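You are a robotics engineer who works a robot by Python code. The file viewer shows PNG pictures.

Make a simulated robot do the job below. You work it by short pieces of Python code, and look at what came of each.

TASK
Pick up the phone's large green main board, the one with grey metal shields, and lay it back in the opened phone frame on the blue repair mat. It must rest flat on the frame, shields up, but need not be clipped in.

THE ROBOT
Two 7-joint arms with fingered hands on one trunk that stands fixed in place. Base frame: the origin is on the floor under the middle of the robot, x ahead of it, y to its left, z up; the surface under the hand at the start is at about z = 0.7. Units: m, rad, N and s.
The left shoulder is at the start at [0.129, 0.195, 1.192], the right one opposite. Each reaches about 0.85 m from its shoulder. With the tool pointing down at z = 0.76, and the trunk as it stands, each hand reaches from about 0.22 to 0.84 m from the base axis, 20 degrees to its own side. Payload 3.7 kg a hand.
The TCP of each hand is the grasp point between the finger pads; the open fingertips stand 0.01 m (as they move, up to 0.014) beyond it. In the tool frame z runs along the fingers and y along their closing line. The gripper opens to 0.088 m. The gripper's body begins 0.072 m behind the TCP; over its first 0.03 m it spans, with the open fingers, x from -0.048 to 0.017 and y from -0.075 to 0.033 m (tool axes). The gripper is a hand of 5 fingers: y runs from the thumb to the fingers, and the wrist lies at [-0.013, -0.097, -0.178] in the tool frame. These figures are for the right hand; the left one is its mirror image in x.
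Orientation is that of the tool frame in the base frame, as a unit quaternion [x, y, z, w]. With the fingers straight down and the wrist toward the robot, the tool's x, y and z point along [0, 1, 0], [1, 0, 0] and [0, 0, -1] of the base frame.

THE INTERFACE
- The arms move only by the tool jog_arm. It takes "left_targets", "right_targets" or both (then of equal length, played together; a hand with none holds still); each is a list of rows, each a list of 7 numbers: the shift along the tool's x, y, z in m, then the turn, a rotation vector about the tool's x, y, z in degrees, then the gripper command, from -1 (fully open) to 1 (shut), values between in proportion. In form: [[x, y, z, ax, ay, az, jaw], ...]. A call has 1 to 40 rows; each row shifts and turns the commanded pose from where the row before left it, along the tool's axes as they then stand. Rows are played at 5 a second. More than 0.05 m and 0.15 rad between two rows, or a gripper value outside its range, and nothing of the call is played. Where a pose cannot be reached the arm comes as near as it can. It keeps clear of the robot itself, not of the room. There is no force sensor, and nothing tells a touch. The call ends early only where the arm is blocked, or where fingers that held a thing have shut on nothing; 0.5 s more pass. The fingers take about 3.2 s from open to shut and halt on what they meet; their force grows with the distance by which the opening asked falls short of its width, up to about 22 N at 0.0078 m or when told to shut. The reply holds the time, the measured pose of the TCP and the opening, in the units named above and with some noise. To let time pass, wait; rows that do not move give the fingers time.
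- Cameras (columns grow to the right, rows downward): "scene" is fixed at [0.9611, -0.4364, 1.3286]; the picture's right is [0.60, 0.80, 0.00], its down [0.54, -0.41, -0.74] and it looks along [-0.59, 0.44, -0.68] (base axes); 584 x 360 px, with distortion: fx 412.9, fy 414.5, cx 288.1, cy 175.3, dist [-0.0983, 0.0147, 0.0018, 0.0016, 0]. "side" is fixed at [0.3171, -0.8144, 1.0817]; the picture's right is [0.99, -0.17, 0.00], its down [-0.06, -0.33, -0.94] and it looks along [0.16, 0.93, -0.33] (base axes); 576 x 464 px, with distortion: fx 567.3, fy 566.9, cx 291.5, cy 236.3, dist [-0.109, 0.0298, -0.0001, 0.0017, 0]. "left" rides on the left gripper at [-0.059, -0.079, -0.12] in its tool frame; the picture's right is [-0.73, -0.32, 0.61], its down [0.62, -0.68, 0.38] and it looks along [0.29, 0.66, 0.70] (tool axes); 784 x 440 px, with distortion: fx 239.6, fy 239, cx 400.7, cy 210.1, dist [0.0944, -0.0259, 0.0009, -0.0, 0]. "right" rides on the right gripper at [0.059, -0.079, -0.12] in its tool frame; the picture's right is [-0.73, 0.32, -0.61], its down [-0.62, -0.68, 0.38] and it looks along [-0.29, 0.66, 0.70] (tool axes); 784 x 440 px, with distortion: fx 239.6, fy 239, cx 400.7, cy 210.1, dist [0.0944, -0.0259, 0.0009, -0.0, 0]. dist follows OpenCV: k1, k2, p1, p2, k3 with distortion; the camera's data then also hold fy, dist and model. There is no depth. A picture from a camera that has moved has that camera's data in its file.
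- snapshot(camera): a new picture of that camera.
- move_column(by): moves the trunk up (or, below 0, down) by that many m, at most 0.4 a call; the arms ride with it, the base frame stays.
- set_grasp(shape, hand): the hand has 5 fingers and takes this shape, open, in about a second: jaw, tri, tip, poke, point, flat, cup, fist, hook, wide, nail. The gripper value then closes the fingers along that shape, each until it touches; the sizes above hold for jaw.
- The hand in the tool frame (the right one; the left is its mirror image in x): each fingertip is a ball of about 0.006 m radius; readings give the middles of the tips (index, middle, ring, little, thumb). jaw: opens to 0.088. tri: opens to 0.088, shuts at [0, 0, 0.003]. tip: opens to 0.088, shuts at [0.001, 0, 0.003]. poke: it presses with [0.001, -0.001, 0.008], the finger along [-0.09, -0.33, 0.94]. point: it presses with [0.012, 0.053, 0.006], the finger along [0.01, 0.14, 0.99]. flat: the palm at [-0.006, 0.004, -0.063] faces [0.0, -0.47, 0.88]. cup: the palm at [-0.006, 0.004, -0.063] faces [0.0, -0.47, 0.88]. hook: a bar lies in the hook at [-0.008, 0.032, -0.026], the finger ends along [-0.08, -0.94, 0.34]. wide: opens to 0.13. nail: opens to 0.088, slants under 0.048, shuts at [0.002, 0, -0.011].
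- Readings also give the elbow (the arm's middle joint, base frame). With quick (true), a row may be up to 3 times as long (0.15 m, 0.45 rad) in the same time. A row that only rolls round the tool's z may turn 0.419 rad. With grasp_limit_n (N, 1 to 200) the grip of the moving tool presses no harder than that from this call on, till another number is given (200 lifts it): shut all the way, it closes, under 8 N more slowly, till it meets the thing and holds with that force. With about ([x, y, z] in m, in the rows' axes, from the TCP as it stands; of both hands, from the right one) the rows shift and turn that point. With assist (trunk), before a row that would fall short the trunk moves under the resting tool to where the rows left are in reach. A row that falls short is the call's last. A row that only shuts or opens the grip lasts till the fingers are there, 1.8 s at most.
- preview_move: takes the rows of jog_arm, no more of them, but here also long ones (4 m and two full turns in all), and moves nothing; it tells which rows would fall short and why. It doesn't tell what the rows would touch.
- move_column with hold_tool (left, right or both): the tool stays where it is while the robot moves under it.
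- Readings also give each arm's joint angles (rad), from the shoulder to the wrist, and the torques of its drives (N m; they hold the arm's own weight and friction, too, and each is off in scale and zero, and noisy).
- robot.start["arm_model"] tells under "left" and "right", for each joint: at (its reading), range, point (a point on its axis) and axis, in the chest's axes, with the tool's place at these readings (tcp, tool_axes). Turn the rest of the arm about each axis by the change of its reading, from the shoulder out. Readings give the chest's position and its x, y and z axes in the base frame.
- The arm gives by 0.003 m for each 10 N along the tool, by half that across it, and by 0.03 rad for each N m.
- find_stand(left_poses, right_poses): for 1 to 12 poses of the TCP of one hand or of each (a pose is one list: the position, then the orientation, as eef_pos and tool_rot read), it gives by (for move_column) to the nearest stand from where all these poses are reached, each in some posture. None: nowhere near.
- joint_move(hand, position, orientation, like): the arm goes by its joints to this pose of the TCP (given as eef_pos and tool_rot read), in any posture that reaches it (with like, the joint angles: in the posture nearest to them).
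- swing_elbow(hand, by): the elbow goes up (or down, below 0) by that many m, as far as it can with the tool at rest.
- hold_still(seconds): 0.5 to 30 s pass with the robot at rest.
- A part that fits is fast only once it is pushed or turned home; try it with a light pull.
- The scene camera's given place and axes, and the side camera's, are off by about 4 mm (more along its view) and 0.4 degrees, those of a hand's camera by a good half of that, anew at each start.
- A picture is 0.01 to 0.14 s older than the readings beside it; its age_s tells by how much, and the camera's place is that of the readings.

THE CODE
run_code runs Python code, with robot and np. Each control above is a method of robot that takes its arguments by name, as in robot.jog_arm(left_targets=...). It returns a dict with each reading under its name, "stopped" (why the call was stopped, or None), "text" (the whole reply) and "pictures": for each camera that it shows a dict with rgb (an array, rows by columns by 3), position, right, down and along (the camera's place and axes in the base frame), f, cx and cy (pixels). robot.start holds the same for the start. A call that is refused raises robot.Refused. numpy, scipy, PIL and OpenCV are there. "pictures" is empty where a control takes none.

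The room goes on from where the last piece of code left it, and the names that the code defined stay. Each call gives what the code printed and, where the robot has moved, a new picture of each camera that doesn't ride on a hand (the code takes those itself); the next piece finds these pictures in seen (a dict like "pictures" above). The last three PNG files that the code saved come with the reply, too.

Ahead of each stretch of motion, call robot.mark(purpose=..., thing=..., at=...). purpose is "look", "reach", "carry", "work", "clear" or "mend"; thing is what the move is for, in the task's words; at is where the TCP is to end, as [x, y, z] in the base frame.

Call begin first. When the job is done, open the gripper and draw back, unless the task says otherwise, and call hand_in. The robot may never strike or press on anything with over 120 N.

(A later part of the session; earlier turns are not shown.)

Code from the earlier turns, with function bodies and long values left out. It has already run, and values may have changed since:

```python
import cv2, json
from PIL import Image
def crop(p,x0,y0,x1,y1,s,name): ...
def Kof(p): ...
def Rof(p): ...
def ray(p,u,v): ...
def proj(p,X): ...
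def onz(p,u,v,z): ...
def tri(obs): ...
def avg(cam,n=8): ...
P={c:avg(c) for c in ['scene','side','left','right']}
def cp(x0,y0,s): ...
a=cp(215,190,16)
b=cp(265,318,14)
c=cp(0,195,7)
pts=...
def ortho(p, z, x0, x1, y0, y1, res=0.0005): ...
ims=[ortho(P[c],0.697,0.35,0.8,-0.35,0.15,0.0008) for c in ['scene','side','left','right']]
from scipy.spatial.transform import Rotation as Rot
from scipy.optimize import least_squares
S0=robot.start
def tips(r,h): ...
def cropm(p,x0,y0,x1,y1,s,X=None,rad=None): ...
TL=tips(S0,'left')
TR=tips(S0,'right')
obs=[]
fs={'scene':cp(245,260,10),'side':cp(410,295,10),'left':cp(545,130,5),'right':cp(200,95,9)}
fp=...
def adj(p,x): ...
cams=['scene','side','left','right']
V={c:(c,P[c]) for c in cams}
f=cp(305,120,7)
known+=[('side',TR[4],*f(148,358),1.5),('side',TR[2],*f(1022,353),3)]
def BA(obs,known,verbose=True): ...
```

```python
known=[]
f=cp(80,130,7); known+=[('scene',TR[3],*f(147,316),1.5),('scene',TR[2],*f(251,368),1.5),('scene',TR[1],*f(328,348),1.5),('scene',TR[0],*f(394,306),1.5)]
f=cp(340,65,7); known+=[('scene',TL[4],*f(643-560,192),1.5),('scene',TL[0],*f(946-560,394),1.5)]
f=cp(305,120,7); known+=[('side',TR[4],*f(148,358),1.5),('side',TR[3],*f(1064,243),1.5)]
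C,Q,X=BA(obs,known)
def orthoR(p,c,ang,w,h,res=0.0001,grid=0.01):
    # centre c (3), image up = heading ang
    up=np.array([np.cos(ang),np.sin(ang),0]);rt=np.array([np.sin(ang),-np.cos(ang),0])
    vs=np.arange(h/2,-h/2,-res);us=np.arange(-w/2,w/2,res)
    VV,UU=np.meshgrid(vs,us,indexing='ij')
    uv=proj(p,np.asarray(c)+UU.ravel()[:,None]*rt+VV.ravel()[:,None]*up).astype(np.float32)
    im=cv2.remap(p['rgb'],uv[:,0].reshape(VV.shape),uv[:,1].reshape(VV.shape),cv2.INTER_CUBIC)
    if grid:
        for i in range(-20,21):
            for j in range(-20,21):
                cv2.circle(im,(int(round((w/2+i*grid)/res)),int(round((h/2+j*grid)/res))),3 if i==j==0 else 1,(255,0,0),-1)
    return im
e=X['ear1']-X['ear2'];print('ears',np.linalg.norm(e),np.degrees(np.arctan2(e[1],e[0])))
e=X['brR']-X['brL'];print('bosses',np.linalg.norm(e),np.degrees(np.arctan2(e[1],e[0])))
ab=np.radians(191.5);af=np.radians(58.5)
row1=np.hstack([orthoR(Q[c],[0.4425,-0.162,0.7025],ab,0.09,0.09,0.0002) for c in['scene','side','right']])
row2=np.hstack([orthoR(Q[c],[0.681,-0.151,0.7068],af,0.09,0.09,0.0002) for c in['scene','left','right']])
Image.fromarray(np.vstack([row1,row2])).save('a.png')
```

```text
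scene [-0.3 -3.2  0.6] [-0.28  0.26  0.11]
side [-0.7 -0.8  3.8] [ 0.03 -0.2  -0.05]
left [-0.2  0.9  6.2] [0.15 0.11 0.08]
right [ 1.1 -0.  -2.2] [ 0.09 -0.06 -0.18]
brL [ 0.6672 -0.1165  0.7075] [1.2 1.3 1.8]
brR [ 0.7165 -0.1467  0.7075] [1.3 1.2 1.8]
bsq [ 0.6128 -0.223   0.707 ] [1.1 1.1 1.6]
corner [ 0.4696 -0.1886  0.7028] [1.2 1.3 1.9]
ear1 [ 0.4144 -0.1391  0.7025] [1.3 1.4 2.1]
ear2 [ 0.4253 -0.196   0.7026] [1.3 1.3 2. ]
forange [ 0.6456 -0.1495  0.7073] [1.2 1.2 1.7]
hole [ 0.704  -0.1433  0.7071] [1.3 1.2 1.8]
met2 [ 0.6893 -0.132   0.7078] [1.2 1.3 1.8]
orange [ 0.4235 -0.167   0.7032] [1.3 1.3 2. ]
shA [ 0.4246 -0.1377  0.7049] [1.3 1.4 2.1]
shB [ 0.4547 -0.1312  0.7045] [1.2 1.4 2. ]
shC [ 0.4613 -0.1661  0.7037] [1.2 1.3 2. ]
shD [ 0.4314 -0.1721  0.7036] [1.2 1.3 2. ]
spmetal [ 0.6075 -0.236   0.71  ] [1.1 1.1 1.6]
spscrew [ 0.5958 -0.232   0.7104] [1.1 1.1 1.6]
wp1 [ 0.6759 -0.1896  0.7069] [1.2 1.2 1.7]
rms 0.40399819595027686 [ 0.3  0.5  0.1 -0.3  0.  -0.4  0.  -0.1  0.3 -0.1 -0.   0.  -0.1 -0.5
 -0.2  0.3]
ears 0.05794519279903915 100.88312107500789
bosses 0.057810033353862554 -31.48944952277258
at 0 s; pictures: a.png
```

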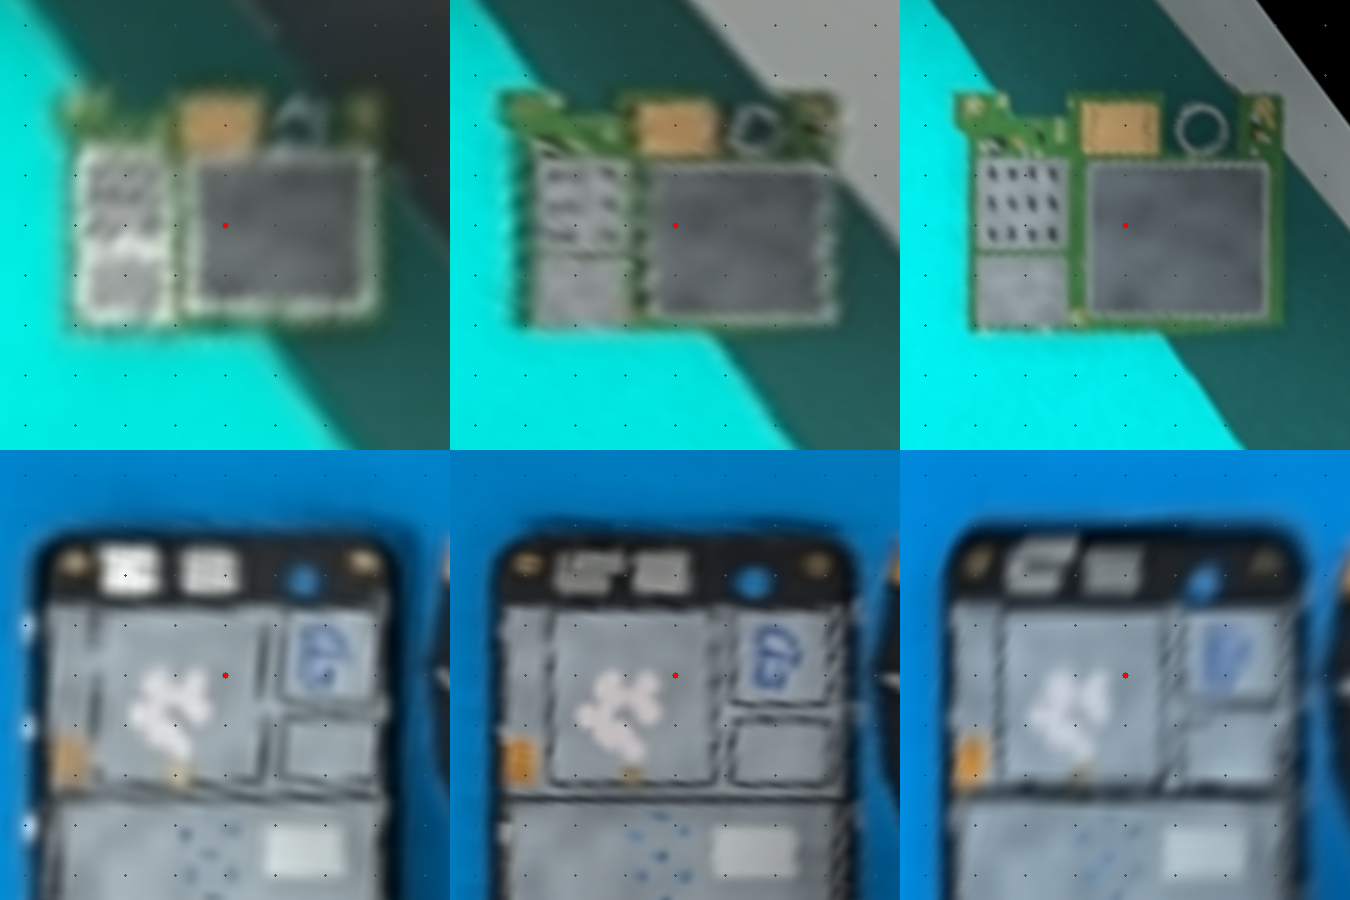

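```python
def Rdown(h):
    h=np.radians(h); y=np.array([np.cos(h),np.sin(h),0]); z=np.array([0,0,-1.]); return np.stack([np.cross(y,z),y,z],1)
def pose(p,h): return list(map(float,p))+list(Rot.from_matrix(Rdown(h)).as_quat())
pick=np.array([0.4398,-0.1625,0.70]);place=np.array([0.682,-0.149,0.708])
for hand in['left','right']:
    for h0,h1 in[(11.5,-121.5),(191.5,58.5),(11.5,58.5)]:
        try:
            r=robot.find_stand(**{hand+'_poses':[pose(pick,h0),pose(place,h1),pose(pick+[0,0,.06],h0),pose(place+[0,0,.06],h1)]})
            print(hand,h0,h1,r['text'])
        except robot.Refused as e: print(hand,h0,h1,'ref',e)
def rel(p0,R0,p1,R1,g):
    return list(map(float,np.r_[R0.T@(np.array(p1)-p0),np.degrees(Rot.from_matrix(R0.T@R1).as_rotvec()),g]))
def prev(hand,wps,r=None):
    r=r or S0
    p=np.array(r[hand+'_eef_pos']);R=Rot.from_quat(r[hand+'_tool_rot']).as_matrix();rows=[]
    for q,h in wps:
        R1=Rdown(h) if np.isscalar(h) else h
        rows.append(rel(p,R,q,R1,-1));p=np.array(q);R=R1
    try: return robot.preview_move(**{hand+'_targets':rows})['text']
    except robot.Refused as e: return 'refused '+str(e)
up=np.array([0,0,.06])
print('A',prev('left',[(pick+up,11.5),(pick,11.5),(pick+up,11.5),(place+up,-121.5),(place,-121.5)]))
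print('B',prev('right',[(pick+up,11.5),(pick,11.5),(pick+up,11.5),(place+up,-121.5),(place,-121.5)]))
mid=(np.array(S0['right_eef_pos'])+pick+up)/2
print('C',prev('right',[(mid,96),(pick+up,191.5),(pick,191.5),(pick+up,191.5),(place+up,58.5),(place,58.5)]))
print('E',prev('right',[(pick+up,11.5),(pick,11.5),(pick+up,11.5),(place+up,58.5),(place,58.5)]))
```

```text
left 11.5 -121.5 by: None
left 191.5 58.5 by: -0.2
left 11.5 58.5 by: None
right 11.5 -121.5 by: None
right 191.5 58.5 by: -0.1
right 11.5 58.5 by: 0.0
A left hand would fall short: row 4, 5 (row 4: the arm is stretched; short by 0.042 m and 0.419 rad; the last pose is in reach with the trunk moved by -0.15 m; with assist the robot looks for a place from which the rows are in reach)
left fingertips at the last pose, as now bent (base frame): [[0.652, -0.188, 0.705], [0.663, -0.196, 0.704], [0.675, -0.203, 0.707], [0.687, -0.208, 0.723], [0.708, -0.106, 0.706]]
B right hand would fall short: row 1, 2, 3, 4, 5 (row 1: joint 5 at its end (1 is at the shoulder); short by 0.055 m and 0.035 rad; the last pose is in reach with the trunk moved by -0.1 m; with assist the robot looks for a place from which the rows are in reach)
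right fingertips at the last pose, as now bent (base frame): [[0.66, -0.193, 0.705], [0.647, -0.186, 0.704], [0.635, -0.179, 0.707], [0.625, -0.171, 0.723], [0.707, -0.106, 0.706]]
C right hand would fall short: row 1, 2, 3, 4, 5, 6 (row 1: joint 7 at its end (1 is at the shoulder); short by 0.11 m and 1.222 rad; another posture of the arm reaches the last pose; with assist the robot looks for a place from which the rows are in reach)
right fingertips at the last pose, as now bent (base frame): [[0.702, -0.104, 0.705], [0.715, -0.111, 0.704], [0.727, -0.118, 0.707], [0.737, -0.126, 0.723], [0.655, -0.191, 0.706]]
E right hand would fall short: row 1, 2, 3, 4 (row 1: joint 5 at its end (1 is at the shoulder); short by 0.055 m and 0.035 rad; another posture of the arm reaches the last pose; with assist the robot looks for a place from which the rows are in reach)
right fingertips at the last pose, as now bent (base frame): [[0.702, -0.104, 0.705], [0.715, -0.111, 0.704], [0.727, -0.118, 0.707], [0.737, -0.126, 0.723], [0.655, -0.191, 0.706]]
at 0 s; pictures: scene, side
```

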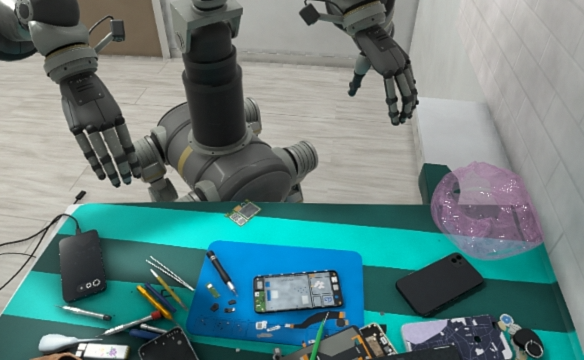

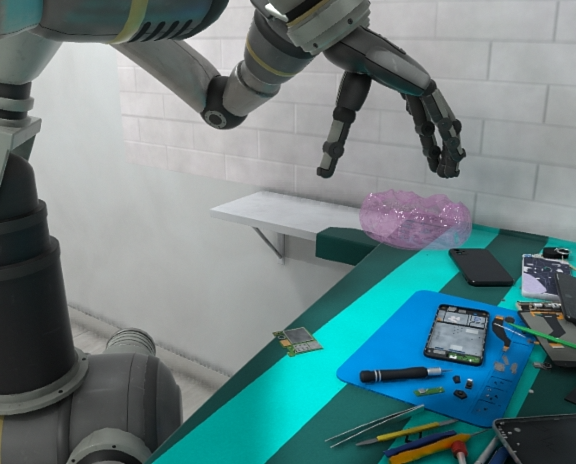

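```python
AM=S0['arm_model']
def rotm(a,t):
    Kx=np.array([[0,-a[2],a[1]],[a[2],0,-a[0]],[-a[1],a[0],0]]);return np.eye(3)+np.sin(t)*Kx+(1-np.cos(t))*Kx@Kx
def chest(r): return np.array(r['chest position']),np.array(r['chest axes']).T
AMn={h:{k:np.array(v,float) for k,v in AM[h].items()} for h in AM}
def fk(h,q,ch):
    m=AMn[h];t,R=ch[0].copy(),ch[1].copy();Ps=[];As=[]
    for i in range(7):
        a=m['axis'][i]/np.linalg.norm(m['axis'][i]);p=m['point'][i]
        Ps.append(R@p+t);As.append(R@a)
        Ri=rotm(a,q[i]-m['at'][i]); t=t+R@(p-Ri@p);R=R@Ri
    return R@m['tcp']+t,R@m['tool_axes'].T,np.array(Ps),np.array(As)
CH=chest(S0)
for h in AM:
    o=fk(h,S0[h+'_joint angles'],CH);print(o[0],S0[h+'_eef_pos'],o[1].round(2),o[2].round(3))
def ik(h,p,R,q,ch,it=60):
    q=np.array(q,float);lo,hi=AMn[h]['range'].T
    for k in range(it):
        pp,RR,Ps,As=fk(h,q,ch)
        e=np.r_[p-pp,0.3*Rot.from_matrix(R@RR.T).as_rotvec()]
        if np.linalg.norm(e)<2e-4: return q,True
        J=np.vstack([np.cross(As,pp-Ps).T,0.3*As.T])
        dq=J.T@np.linalg.solve(J@J.T+1e-4*np.eye(6),e)
        dq*=min(1,0.5/np.abs(dq).max())
        q=np.clip(q+dq,lo,hi)
    return q,False
rng=np.random.default_rng(0)
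def sols(h,p,hd,ch,n=120):
    lo,hi=AMn[h]['range'].T;out=[]
    for i in range(n):
        q,ok=ik(h,p,Rdown(hd),rng.uniform(lo,hi),ch,40)
        if ok: out.append(q)
    return out
np.set_printoptions(suppress=True,linewidth=160)
for h,p,hd in[('right',pick,191.5),('right',place,58.5),('left',pick,11.5),('left',place,-121.5),('right',pick,11.5),('right',place,-121.5)]:
    s=sols(h,p,hd,CH);print(h,p,hd,len(s))
    s.sort(key=lambda q:(np.sign(q[5]),q[1]))
    for q in s[::max(1,len(s)//10)]: print('   ',q.round(2),fk(h,q,CH)[2][3].round(2))
```

```text
[0.59793319 0.003073   0.97666659] [0.5978, 0.003, 0.9782] [[-0.  1. -0.]
 [ 1.  0. -0.]
 [-0. -0. -1.]] [[0.129 0.125 1.191]
 [0.129 0.195 1.191]
 [0.198 0.211 1.12 ]
 [0.376 0.228 0.968]
 [0.434 0.158 1.017]
 [0.501 0.016 1.155]
 [0.534 0.016 1.111]]
[ 0.47425509 -0.36318126  0.97601305] [0.4748, -0.3632, 0.9782] [[ 0.  1. -0.]
 [ 1. -0.  0.]
 [ 0. -0. -1.]] [[ 0.129 -0.125  1.191]
 [ 0.129 -0.195  1.191]
 [ 0.114 -0.29   1.165]
 [ 0.108 -0.517  1.106]
 [ 0.206 -0.489  1.117]
 [ 0.378 -0.376  1.154]
 [ 0.411 -0.376  1.11 ]]
right [ 0.4398 -0.1625  0.7   ] 191.5 28
    [ 1.76  0.28 -2.57  1.47  2.22 -1.03 -2.59] [ 0.45 -0.27  1.14]
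    [ 0.8   0.47 -0.96  1.48  1.05 -2.01 -2.52] [ 0.3  -0.32  0.93]
    [ 0.84  0.5  -1.04  1.48  1.12 -1.96 -2.5 ] [ 0.31 -0.33  0.94]
    [ 0.86  0.51 -1.07  1.48  1.14 -1.94 -2.49] [ 0.31 -0.33  0.95]
    [ 1.47  0.52 -2.03  1.48  1.76 -1.37 -2.42] [ 0.41 -0.34  1.07]
    [ 1.08  0.57 -1.42  1.48  1.39 -1.74 -2.42] [ 0.35 -0.35  0.99]
    [ 1.62  0.44 -2.28  1.48 -1.19  1.21  0.67] [ 0.43 -0.31  1.1 ]
    [ 0.8   0.47 -0.96  1.48 -2.09  2.01  0.62] [ 0.3  -0.32  0.93]
    [ 0.82  0.49 -1.01  1.48 -2.05  1.98  0.63] [ 0.3  -0.33  0.94]
    [ 1.51  0.5  -2.09  1.48 -1.33  1.33  0.71] [ 0.41 -0.33  1.08]
    [ 1.44  0.53 -1.98  1.48 -1.41  1.4   0.73] [ 0.4  -0.34  1.06]
    [ 1.4   0.55 -1.91  1.48 -1.46  1.45  0.73] [ 0.39 -0.34  1.05]
    [ 1.24  0.58 -1.67  1.48 -1.61  1.59  0.74] [ 0.37 -0.35  1.02]
    [ 1.12  0.58 -1.49  1.48 -1.72  1.7   0.73] [ 0.35 -0.35  1.  ]
right [ 0.682 -0.149  0.708] 58.5 57
    [ 1.04 -0.29  0.93  0.94 -0.11 -1.36 -1.64] [ 0.37 -0.12  0.97]
    [ 0.86  0.15 -0.15  0.94  0.78 -1.19 -1.12] [ 0.34 -0.24  0.93]
    [ 1.67  0.34 -2.54  0.94 -2.86 -0.4  -1.74] [ 0.44 -0.29  1.11]
    [ 1.09  0.47 -1.07  0.94  1.5  -0.8  -0.91] [ 0.37 -0.32  0.99]
    [ 1.26 -0.38  1.48  0.94  2.62  1.29  1.27] [ 0.4  -0.1   1.02]
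    [ 1.12 -0.34  1.15  0.94  2.86  1.34  1.4 ] [ 0.38 -0.11  0.99]
    [ 1.67 -0.19  2.53  0.94  1.85  0.92  0.95] [ 0.45 -0.15  1.11]
    [ 0.9  -0.13  0.45  0.94 -2.86  1.34  1.74] [ 0.35 -0.17  0.94]
    [ 0.85  0.1  -0.04  0.94 -2.45  1.22  1.97] [ 0.34 -0.23  0.93]
    [ 0.98  0.4  -0.76  0.94 -1.88  0.93  2.19] [ 0.35 -0.31  0.97]
    [ 1.46  0.5  -1.94  0.94 -0.79  0.47  2.02] [ 0.41 -0.33  1.07]
    [ 1.25  0.52 -1.46  0.94 -1.32  0.64  2.21] [ 0.38 -0.33  1.03]
left [ 0.4398 -0.1625  0.7   ] 11.5 40
    [ 0.26 -0.32 -0.85  1.42 -0.79 -1.34  1.1 ] [0.15 0.07 0.88]
    [ 1.37 -0.24 -2.16  1.42  0.59 -1.47  2.27] [0.4  0.09 1.03]
    [ 0.42 -0.21 -1.05  1.42 -0.59 -1.47  1.27] [0.19 0.1  0.88]
    [ 0.61 -0.13 -1.27  1.42 -0.36 -1.57  1.46] [0.25 0.12 0.89]
    [ 0.7  -0.11 -1.37  1.42 -0.25 -1.6   1.55] [0.27 0.13 0.89]
    [ 1.56 -0.4  -2.4   1.42 -2.3   1.3  -0.67] [0.41 0.05 1.09]
    [ 0.22 -0.35 -0.81  1.42  2.31  1.31 -2.07] [0.14 0.06 0.89]
    [ 1.39 -0.26 -2.18  1.42 -2.53  1.46 -0.85] [0.41 0.09 1.04]
    [ 1.29 -0.2  -2.06  1.42 -2.66  1.52 -0.96] [0.4  0.1  1.01]
    [ 0.67 -0.11 -1.35  1.42  2.86  1.59 -1.62] [0.26 0.13 0.89]
left [ 0.682 -0.149  0.708] -121.5 0
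right [ 0.4398 -0.1625  0.7   ] 11.5 31
    [-0.04 -0.4   0.29  2.06  0.13 -1.12 -0.71] [ 0.06 -0.07  0.89]
    [-0.06 -0.32  0.23  2.06  0.13 -1.11 -0.62] [ 0.05 -0.1   0.88]
    [-0.09 -0.11  0.07  2.06  0.14 -1.08 -0.36] [ 0.04 -0.16  0.87]
    [-0.09  0.1  -0.07  2.06  0.13 -1.05 -0.11] [ 0.04 -0.23  0.87]
    [-0.02  0.43 -0.32  2.06  0.1  -1.01  0.32] [ 0.07 -0.33  0.89]
    [ 0.08  0.63 -0.52  2.06  0.08 -0.99  0.59] [ 0.1  -0.38  0.91]
    [ 0.12  0.68 -0.59  2.06  0.07 -0.98  0.68] [ 0.11 -0.39  0.92]
    [ 1.51  0.79 -2.37  2.06 -0.1  -1.    1.99] [ 0.36 -0.42  1.09]
    [ 0.34  0.85 -0.91  2.06  0.03 -0.97  0.98] [ 0.17 -0.43  0.96]
    [ 1.33  0.89 -2.13  2.06 -0.08 -0.99  1.79] [ 0.32 -0.44  1.07]
    [ 0.92  0.97 -1.62  2.06 -0.04 -0.97  1.45] [ 0.26 -0.45  1.02]
right [ 0.682 -0.149  0.708] -121.5 0
at 0 s; pictures: none, as the robot has not moved
```

```python
p0=np.array(S0['right_eef_pos'])
def ease(t): return t*t*(3-2*t)
def trap(n,ra=0.2):
    t=(np.arange(n)+.5)/n; v=np.minimum(1,np.minimum(t,1-t)/ra); v=ease(v)*0.9+0.1; s=np.cumsum(v); return s/s[-1]
pre=pick+[0,0,0.07]
def bez(Pts,s):
    Pts=[np.array(x,float) for x in Pts]
    while len(Pts)>1: Pts=[a*(1-s)+b*s for a,b in zip(Pts[:-1],Pts[1:])]
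    return Pts[0]
for ctrl in [[0.46,-0.36,0.82],[0.46,-0.28,0.85],[0.42,-0.36,0.8]]:
    wps=[(bez([p0,ctrl,pre],s),-168.5*s) for s in trap(28)]
    print(ctrl,prev('right',wps+[(pick,191.5),(pick+up,191.5),((pick+place)/2+up,125),(place+up,58.5),(place,58.5)]))
    q=np.array(S0['right_joint angles'])
    for i,(p,h) in enumerate(wps):
        q,ok=ik('right',p,Rdown(h),q,CH)
        Ps=fk('right',q,CH)[2]
        if i%3==0: print(round(h),ok,q.round(2),Ps[3].round(2),Ps[5].round(2),np.linalg.norm(Ps[5]-P['left']['position']).round(3))
```

```text
[0.46, -0.36, 0.82] every row is in reach
right fingertips at the last pose, as now bent (base frame): [[0.702, -0.104, 0.705], [0.715, -0.111, 0.704], [0.727, -0.118, 0.707], [0.737, -0.126, 0.723], [0.655, -0.191, 0.706]]
-1 True [-0.27  1.27  0.56  2.33 -2.13  1.21 -2.51] [ 0.11 -0.52  1.11] [ 0.38 -0.37  1.15] 0.353
-12 True [-0.25  1.3   0.44  2.37 -2.3   1.25 -2.22] [ 0.12 -0.52  1.11] [ 0.38 -0.35  1.13] 0.333
-33 True [ 0.2   1.38 -0.19  2.39 -2.54  1.44 -1.67] [ 0.15 -0.52  1.12] [ 0.38 -0.31  1.1 ] 0.291
-55 True [ 0.39  1.06 -0.38  2.34 -2.76  1.86 -1.49] [ 0.18 -0.48  1.02] [ 0.4  -0.27  1.06] 0.246
-77 False [ 0.82  1.06 -0.94  2.23 -2.6   2.01 -0.91] [ 0.24 -0.47  1.04] [ 0.43 -0.23  1.03] 0.206
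-99 False [ 1.26  0.98 -1.48  2.08 -2.24  2.01 -0.31] [ 0.31 -0.45  1.08] [ 0.46 -0.19  1.01] 0.176
-121 True [ 1.27  0.85 -1.51  1.92 -2.    2.01  0.09] [ 0.33 -0.42  1.06] [ 0.49 -0.17  0.98] 0.162
-143 True [ 1.19  0.74 -1.41  1.78 -1.83  1.99  0.44] [ 0.34 -0.4   1.03] [ 0.52 -0.15  0.97] 0.162
-162 True [ 1.12  0.66 -1.33  1.69 -1.73  1.92  0.74] [ 0.35 -0.38  1.01] [ 0.53 -0.14  0.95] 0.167
-168 True [ 1.1   0.64 -1.3   1.67 -1.7   1.89  0.83] [ 0.35 -0.37  1.01] [ 0.53 -0.13  0.95] 0.168
[0.46, -0.28, 0.85] every row is in reach
right fingertips at the last pose, as now bent (base frame): [[0.702, -0.104, 0.705], [0.715, -0.11, 0.704], [0.727, -0.118, 0.707], [0.737, -0.126, 0.723], [0.655, -0.191, 0.706]]
-1 True [-0.27  1.27  0.56  2.33 -2.13  1.22 -2.5 ] [ 0.11 -0.52  1.11] [ 0.38 -0.37  1.15] 0.352
-12 True [-0.24  1.35  0.41  2.39 -2.3   1.26 -2.16] [ 0.12 -0.52  1.12] [ 0.38 -0.34  1.14] 0.325
-33 True [-0.45  1.88  0.28  2.43 -2.46  1.23 -1.22] [ 0.22 -0.51  1.26] [ 0.38 -0.29  1.11] 0.27
-55 True [-0.79  2.15  0.51  2.38 -2.32  1.43 -0.66] [ 0.31 -0.46  1.26] [ 0.4  -0.23  1.08] 0.215
-77 True [-1.    2.33  0.68  2.26 -2.07  1.54 -0.28] [ 0.37 -0.42  1.24] [ 0.43 -0.19  1.05] 0.169
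-99 True [-1.15  2.44  0.8   2.1  -1.82  1.58  0.02] [ 0.4  -0.39  1.21] [ 0.46 -0.16  1.02] 0.139
-121 False [-1.15  2.57  0.75  1.93 -1.53  1.45  0.28] [ 0.42 -0.36  1.21] [ 0.49 -0.14  1.  ] 0.131
-143 False [-1.15  2.57  0.76  1.8  -1.3   1.34  0.48] [ 0.42 -0.36  1.21] [ 0.53 -0.16  1.  ] 0.141
-162 False [-1.15  2.57  0.74  1.71 -1.11  1.21  0.65] [ 0.42 -0.36  1.21] [ 0.55 -0.18  1.  ] 0.159
-168 False [-1.15  2.57  0.73  1.69 -1.05  1.16  0.7 ] [ 0.42 -0.36  1.21] [ 0.56 -0.18  1.  ] 0.164
[0.42, -0.36, 0.8] every row is in reach
right fingertips at the last pose, as now bent (base frame): [[0.702, -0.104, 0.705], [0.715, -0.111, 0.704], [0.727, -0.118, 0.707], [0.737, -0.127, 0.723], [0.655, -0.191, 0.706]]
-1 True [-0.27  1.27  0.56  2.33 -2.13  1.22 -2.51] [ 0.11 -0.52  1.11] [ 0.38 -0.37  1.15] 0.353
-12 True [-0.27  1.27  0.46  2.38 -2.31  1.27 -2.24] [ 0.11 -0.52  1.1 ] [ 0.37 -0.35  1.13] 0.335
-33 True [ 0.03  1.4  -0.07  2.42 -2.56  1.42 -1.64] [ 0.14 -0.52  1.13] [ 0.37 -0.31  1.09] 0.297
-55 True [ 0.3   1.08 -0.35  2.38 -2.78  1.84 -1.46] [ 0.16 -0.48  1.03] [ 0.38 -0.27  1.06] 0.257
-77 False [ 0.69  1.07 -0.87  2.27 -2.66  2.01 -0.91] [ 0.22 -0.48  1.03] [ 0.41 -0.23  1.02] 0.218
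-99 False [ 1.2   1.   -1.47  2.12 -2.27  2.01 -0.28] [ 0.3  -0.46  1.07] [ 0.44 -0.19  1.  ] 0.189
-121 True [ 1.22  0.86 -1.49  1.96 -2.03  2.01  0.12] [ 0.33 -0.43  1.05] [ 0.47 -0.17  0.98] 0.172
-143 True [ 1.15  0.75 -1.39  1.81 -1.86  1.99  0.45] [ 0.34 -0.4   1.03] [ 0.51 -0.15  0.96] 0.167
-162 True [ 1.1   0.66 -1.3   1.7  -1.74  1.93  0.74] [ 0.34 -0.38  1.01] [ 0.53 -0.14  0.95] 0.168
-168 True [ 1.08  0.63 -1.27  1.67 -1.71  1.91  0.83] [ 0.34 -0.37  1.  ] [ 0.53 -0.13  0.95] 0.168
at 0 s; pictures: scene, side
```

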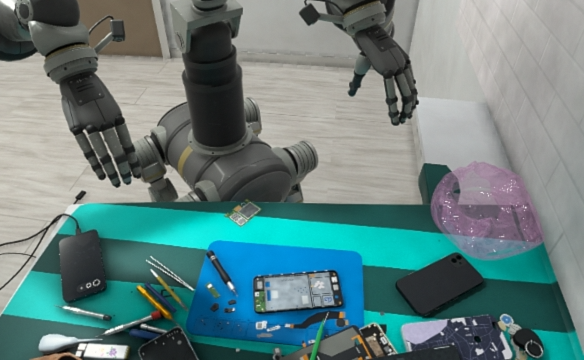

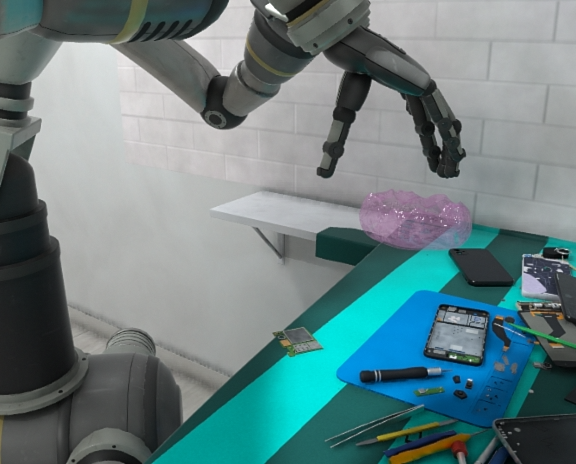

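```python
def G(w): return float(1-2*w/0.088)
def show(r):
    R=Rot.from_quat(r['right_tool_rot']).as_matrix()
    print('stopped',r['stopped'],'t',r['clock'],'pos',r['right_eef_pos'],'head',np.degrees(np.arctan2(R[1,1],R[0,1])).round(2),'z',R[:,2].round(3),'gap',r['right_finger_gap'])
    print(' tips',r['right_fingertips']);print(' q',r['right_joint angles'],'tq',r['right_joint torques'],'chest',r['chest position'])
    print(' index/thumb base',tips(r,'right')[[0,4]].round(4).tolist())
cmd={'p':p0.copy(),'R':Rdown(0)}
def go(wps,**kw):
    global last
    p,R=cmd['p'],cmd['R'];rows=[]
    for q,h,g in wps:
        R1=Rdown(h) if np.isscalar(h) else h
        rows.append(rel(p,R,q,R1,g));p=np.array(q,float);R=R1
    last=robot.jog_arm(right_targets=rows,**kw)
    cmd['p'],cmd['R']=p,R
    show(last);return last
pre=np.array([0.4398,-0.1620,0.765])
wps=[(bez([p0,[0.47,-0.36,0.85],[0.45,-0.27,0.80],pre],s),-168.5*s,G(0.088-0.040*s)) for s in trap(28)]
t=prev('right',[w[:2] for w in wps]+[(pick,191.5),(pick+up,191.5),((pick+place)/2+up,125),(place+up,58.5),(place,58.5)]);print(t)
if t.startswith('every'):
    robot.mark(purpose='reach',thing="the phone's large green main board",at=[0.4398,-0.162,0.70])
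    r=robot.set_grasp(shape='nail',hand='right');show(r)
    r=go(wps);print(r['text'])
    H1=avg('right');r1=r
    Image.fromarray(H1['rgb']).resize((1568,880),Image.BICUBIC).save('a.png')
```

```text
every row is in reach
right fingertips at the last pose, as now bent (base frame): [[0.702, -0.104, 0.705], [0.715, -0.11, 0.704], [0.727, -0.118, 0.707], [0.737, -0.126, 0.723], [0.655, -0.191, 0.706]]
stopped None t 0.9 pos [0.4747, -0.3633, 0.9782] head -0.08 z [ 0.  0. -1.] gap 0.0859
 tips [[0.0009, 0.0482, 0.0023], [-0.0087, -0.0032, -0.0351], [-0.0209, -0.0069, -0.0429], [-0.0307, -0.0068, -0.0469], [0.0, -0.0494, 0.001]]
 q [-0.271, 1.267, 0.562, 2.328, -2.119, 1.21, -2.527] tq [6.32, 11.18, 6.16, 1.77, -0.1, -0.55, 0.07] chest [0.1101, -0.0001, 1.1962]
 index/thumb base [[0.5229, -0.3625, 0.9759], [0.4253, -0.3632, 0.9772]]
stopped None t 7.0 pos [0.4387, -0.1626, 0.7651] head -168.39 z [-0.006 -0.001 -1.   ] gap 0.0471
 tips [[-0.0005, 0.0293, -0.0112], [-0.0073, -0.0029, -0.0399], [-0.0208, -0.0059, -0.0456], [-0.0313, -0.0076, -0.0524], [0.0013, -0.0297, -0.0112]]
 q [1.325, 0.648, -1.627, 1.649, -1.538, 1.688, 0.831] tq [15.24, 3.35, 5.74, 2.87, 0.49, 0.18, -0.04] chest [0.1098, -0.0001, 1.1966]
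 index/thumb base [[0.41, -0.168, 0.7765], [0.4681, -0.1579, 0.7761]]
clock: 7.0
left_eef_pos: [0.5978, 0.003, 0.9782]
left_tool_rot: [0.707, 0.707, 0.0, 0.001]
left_finger_gap: 0.0876
left_shape: jaw
left_fingertips: [[-0.0048, 0.0487, 0.0018], [0.009, 0.0495, 0.0032], [0.0227, 0.0497, 0.0008], [0.0356, 0.0473, -0.0161], [0.0005, -0.05, 0.0012]]
left_joint angles: [1.038, 0.159, -0.744, 1.929, 0.213, -1.906, 0.808]
left_joint torques: [14.27, -1.54, 4.3, 3.4, -0.26, 0.36, -0.14]
left_elbow: [0.3772, 0.2267, 0.9694]
right_eef_pos: [0.4387, -0.1626, 0.7651]
right_tool_rot: [0.775, -0.632, -0.002, 0.002]
right_finger_gap: 0.0471
right_shape: nail
right_fingertips: [[-0.0005, 0.0293, -0.0112], [-0.0073, -0.0029, -0.0399], [-0.0208, -0.0059, -0.0456], [-0.0313, -0.0076, -0.0524], [0.0013, -0.0297, -0.0112]]
right_joint angles: [1.325, 0.648, -1.627, 1.649, -1.538, 1.688, 0.831]
right_joint torques: [15.24, 3.35, 5.74, 2.87, 0.49, 0.18, -0.04]
right_elbow: [0.3742, -0.374, 1.0491]
right joints allow a turn about the tool's z of: [2.269, -2.618]
trunk travel left (down, up): [-0.212, 0.204]
chest position: [0.1098, -0.0001, 1.1966]
chest axes: [[0.9642, 0.0, -0.2652], [0.0, 1.0, 0.0], [0.2652, 0.0, 0.9642]]
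at 7 s; pictures: scene, side, a.png
```

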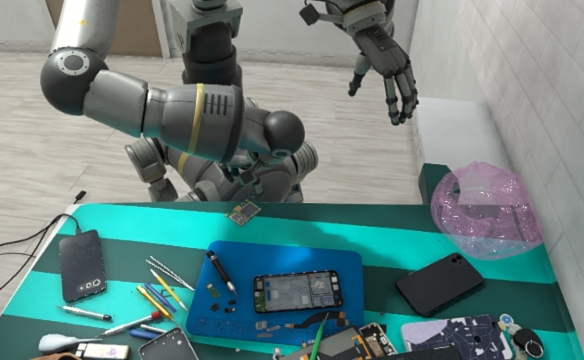

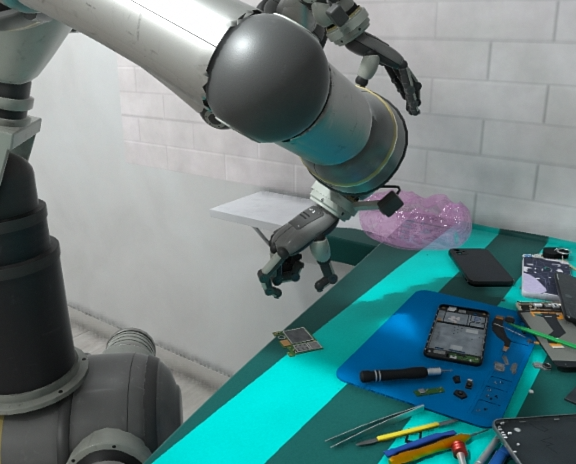

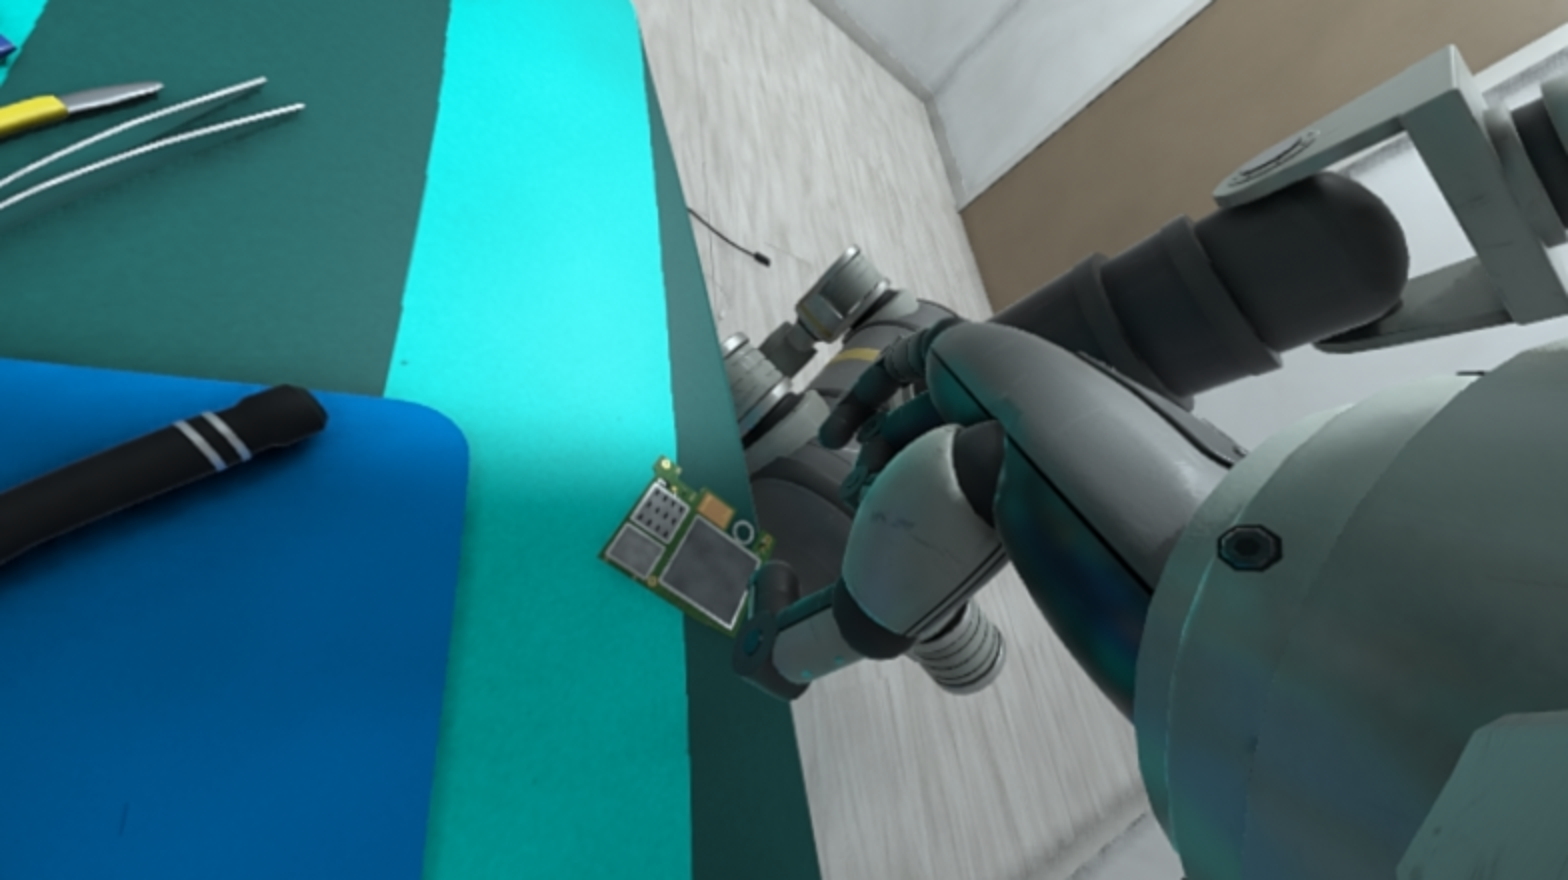

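```python
Sd1=avg('side');Sc1=avg('scene')
Hq=adj(H1,C['right'])
names=['shA','shB','shC','shD','corner','ear1','ear2','orange']
Image.fromarray(cropm(Hq,290,200,440,330,8,[X[n] for n in names])).save('a.png')
Image.fromarray(cropm(adj(Sd1,C['side']),245,245,350,365,9,tips(r1,'right')[[0,4]],0.006)).save('b.png')
Image.fromarray(cropm(adj(Sc1,C['scene']),205,150,295,235,10,tips(r1,'right')[[0,4]],0.006)).save('c.png')
```

```text
at 7 s; pictures: a.png, b.png, c.png
```

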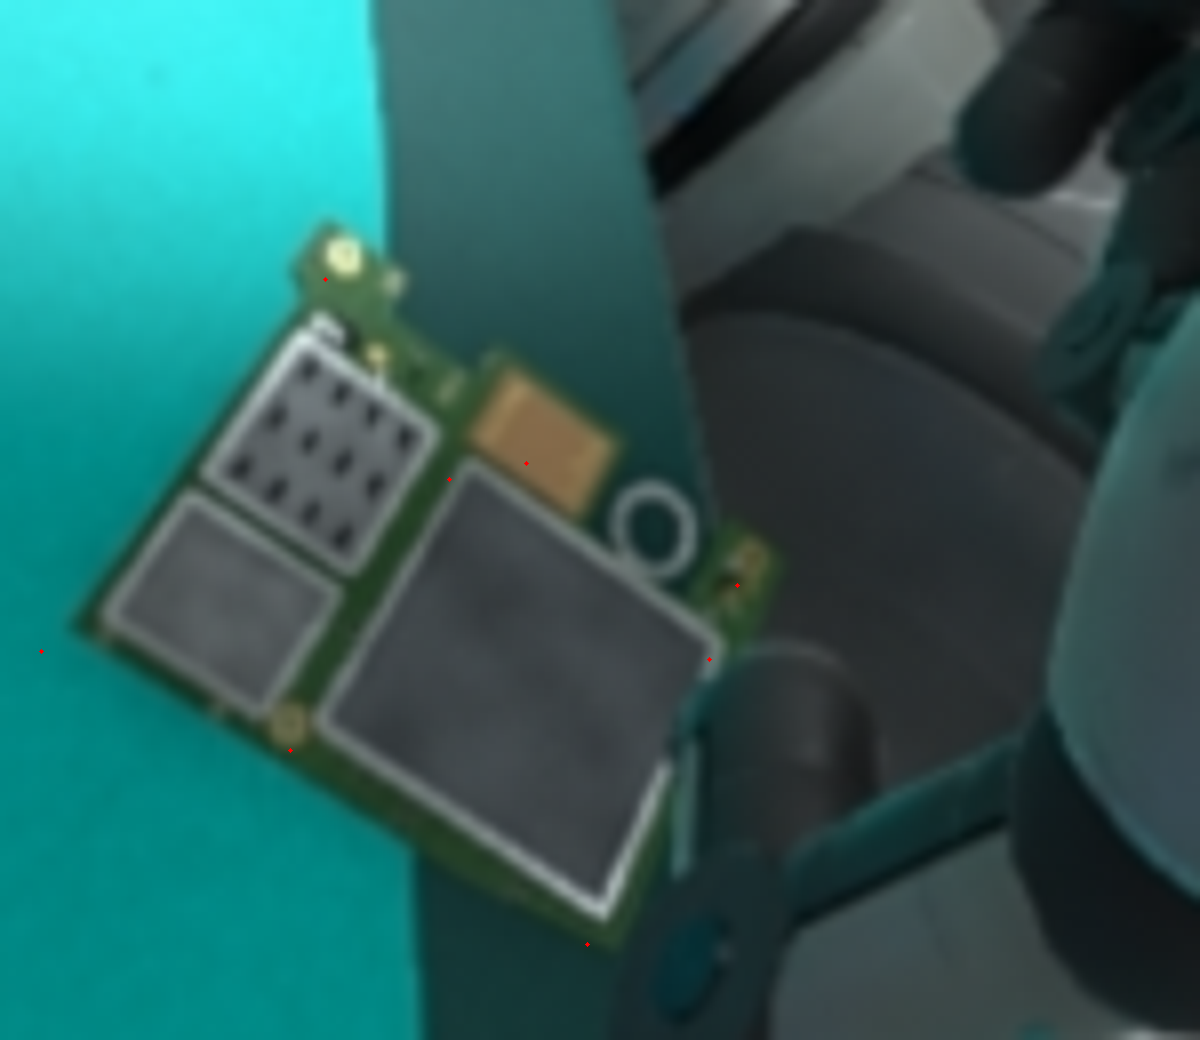

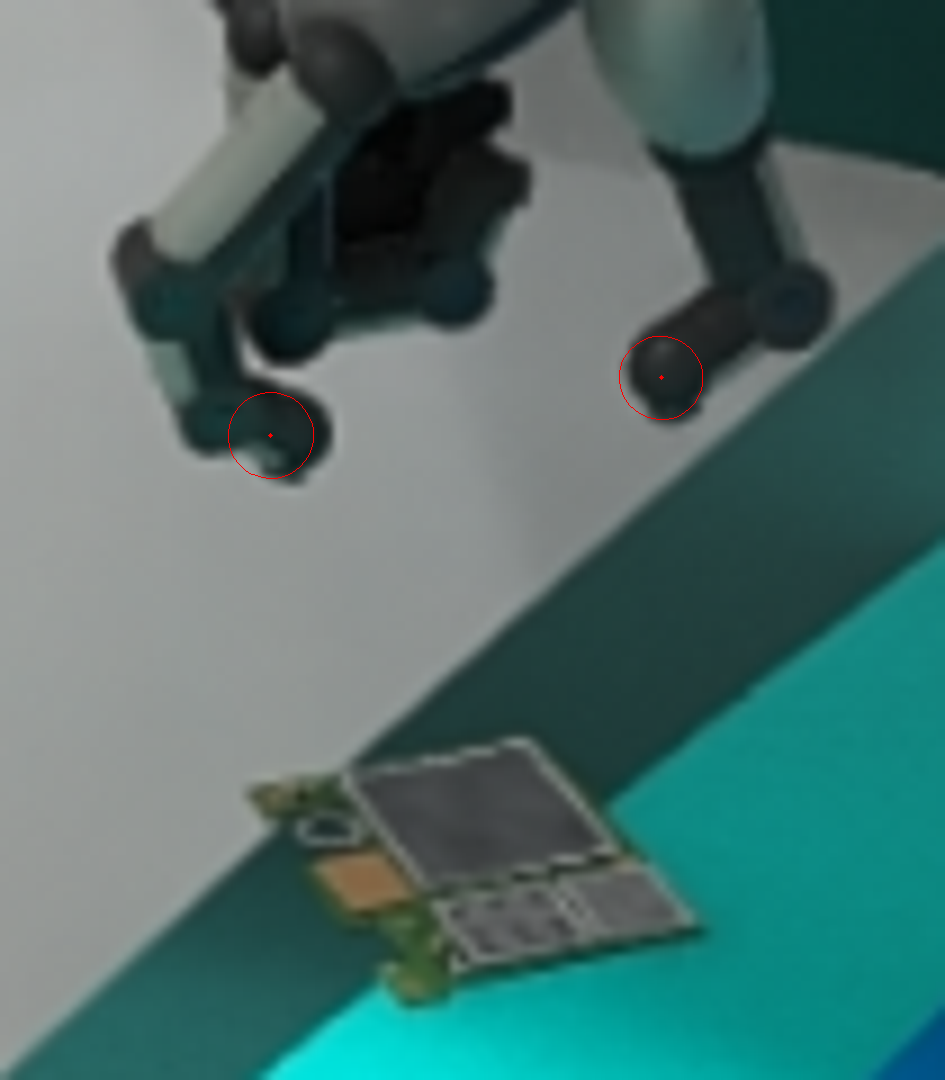

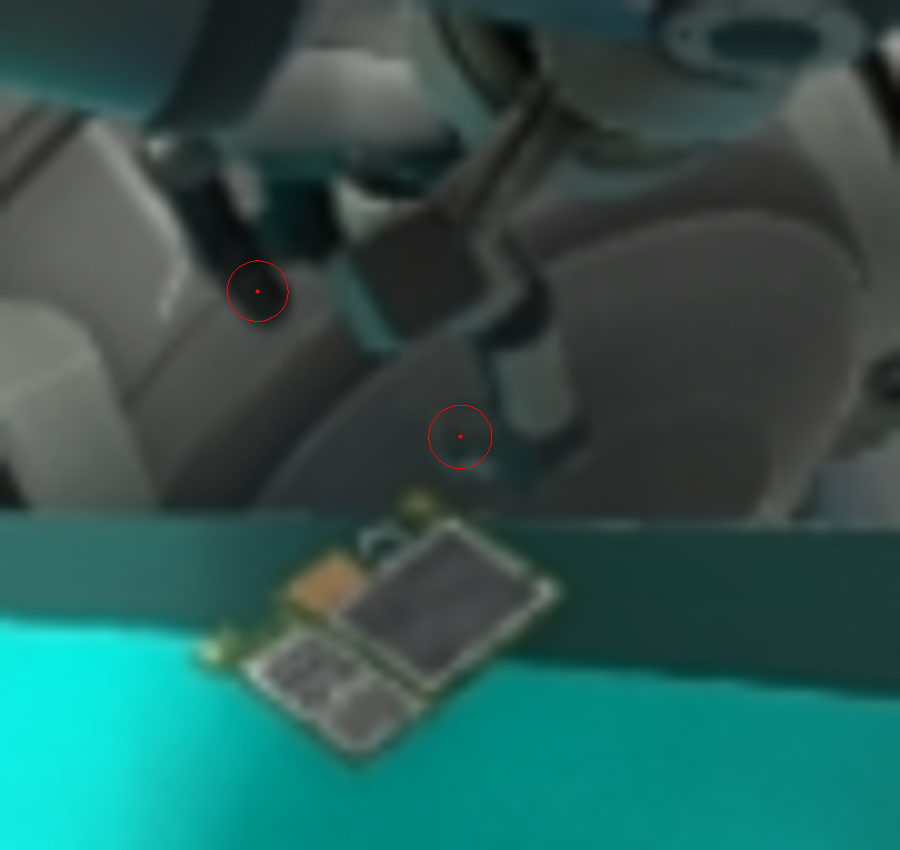

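```python
V['H1']=('right',H1)
f=cp(290,200,8)
for k,xy in {'shA':(726,644),'shB':(606,918),'shC':(315,723),'shD':(468,460),'corner':(72,630),'ear1':(750,556),'ear2':(343,255),'orange':(545,440)}.items(): obs.append(('H1',k,*f(*xy),0.5))
T1=tips(r1,'right')
known+=[('H1',T1[0],*f(1016,135),1.5),('H1',T1[4],*f(790,730),2.0)]
f=cp(245,245,9);known+=[('side',T1[0],*f(287,432),1),('side',T1[4],*f(669,372),1)]
f=cp(205,150,10);known+=[('scene',T1[0],*f(258,295),1)]
C,Q,X=BA(obs,known)
zb=np.mean([X[k][2] for k in['ear1','ear2','corner']])
cb=np.array([0.4385,-0.1625,zb])
Image.fromarray(np.hstack([orthoR(Q[c],cb,ab,0.08,0.08,0.0001,0.005) for c in['right','H1']])).save('a.png')
Image.fromarray(cropm(Q['H1'],290,200,440,330,8,T1[[0,4]],0.006)).save('b.png')
```

```text
scene [ 0.3 -2.4  0.9] [-0.38  0.36  0.07]
side [-0.5 -0.9  2.6] [ 0.04 -0.09 -0.18]
left [0.1 1.8 5.7] [0.22 0.09 0.05]
right [ 0.   0.8 -3.1] [ 0.11 -0.1  -0.14]
brL [ 0.6658 -0.1162  0.7067] [0.7 0.7 1.3]
brR [ 0.7152 -0.1464  0.7067] [0.8 0.7 1.3]
bsq [ 0.6114 -0.2229  0.7063] [0.5 0.5 1.1]
corner [ 0.4682 -0.1882  0.7022] [0.4 0.5 1.1]
ear1 [ 0.4126 -0.1397  0.7028] [0.6 0.7 1.1]
ear2 [ 0.4236 -0.1963  0.7027] [0.5 0.5 1.1]
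forange [ 0.6443 -0.1493  0.7066] [0.6 0.7 1.2]
hole [ 0.7027 -0.143   0.7062] [0.8 0.7 1.3]
met2 [ 0.688  -0.1318  0.707 ] [0.7 0.7 1.3]
orange [ 0.4219 -0.1672  0.7033] [0.5 0.6 1.1]
shA [ 0.4232 -0.1373  0.7044] [0.5 0.7 1.1]
shB [ 0.4532 -0.1311  0.7041] [0.5 0.7 1.2]
shC [ 0.4597 -0.1661  0.7034] [0.4 0.5 1.2]
shD [ 0.4299 -0.172   0.7033] [0.5 0.5 1.1]
spmetal [ 0.6061 -0.2358  0.7093] [0.5 0.5 1.1]
spscrew [ 0.5944 -0.2318  0.7097] [0.5 0.5 1.1]
wp1 [ 0.6746 -0.1894  0.7061] [0.7 0.6 1.2]
rms 0.4587637456587692 [ 0.4  0.6  0.2 -0.2  0.1 -0.2  0.1  0.   0.5 -0.   0.1  0.1  0.4 -0.5  0.1  0.1  0.8 -0.8 -1.7 -0.1 -0.7  0.2  0.1  0.4  0.3 -0.1]
at 7 s; pictures: a.png, b.png
```

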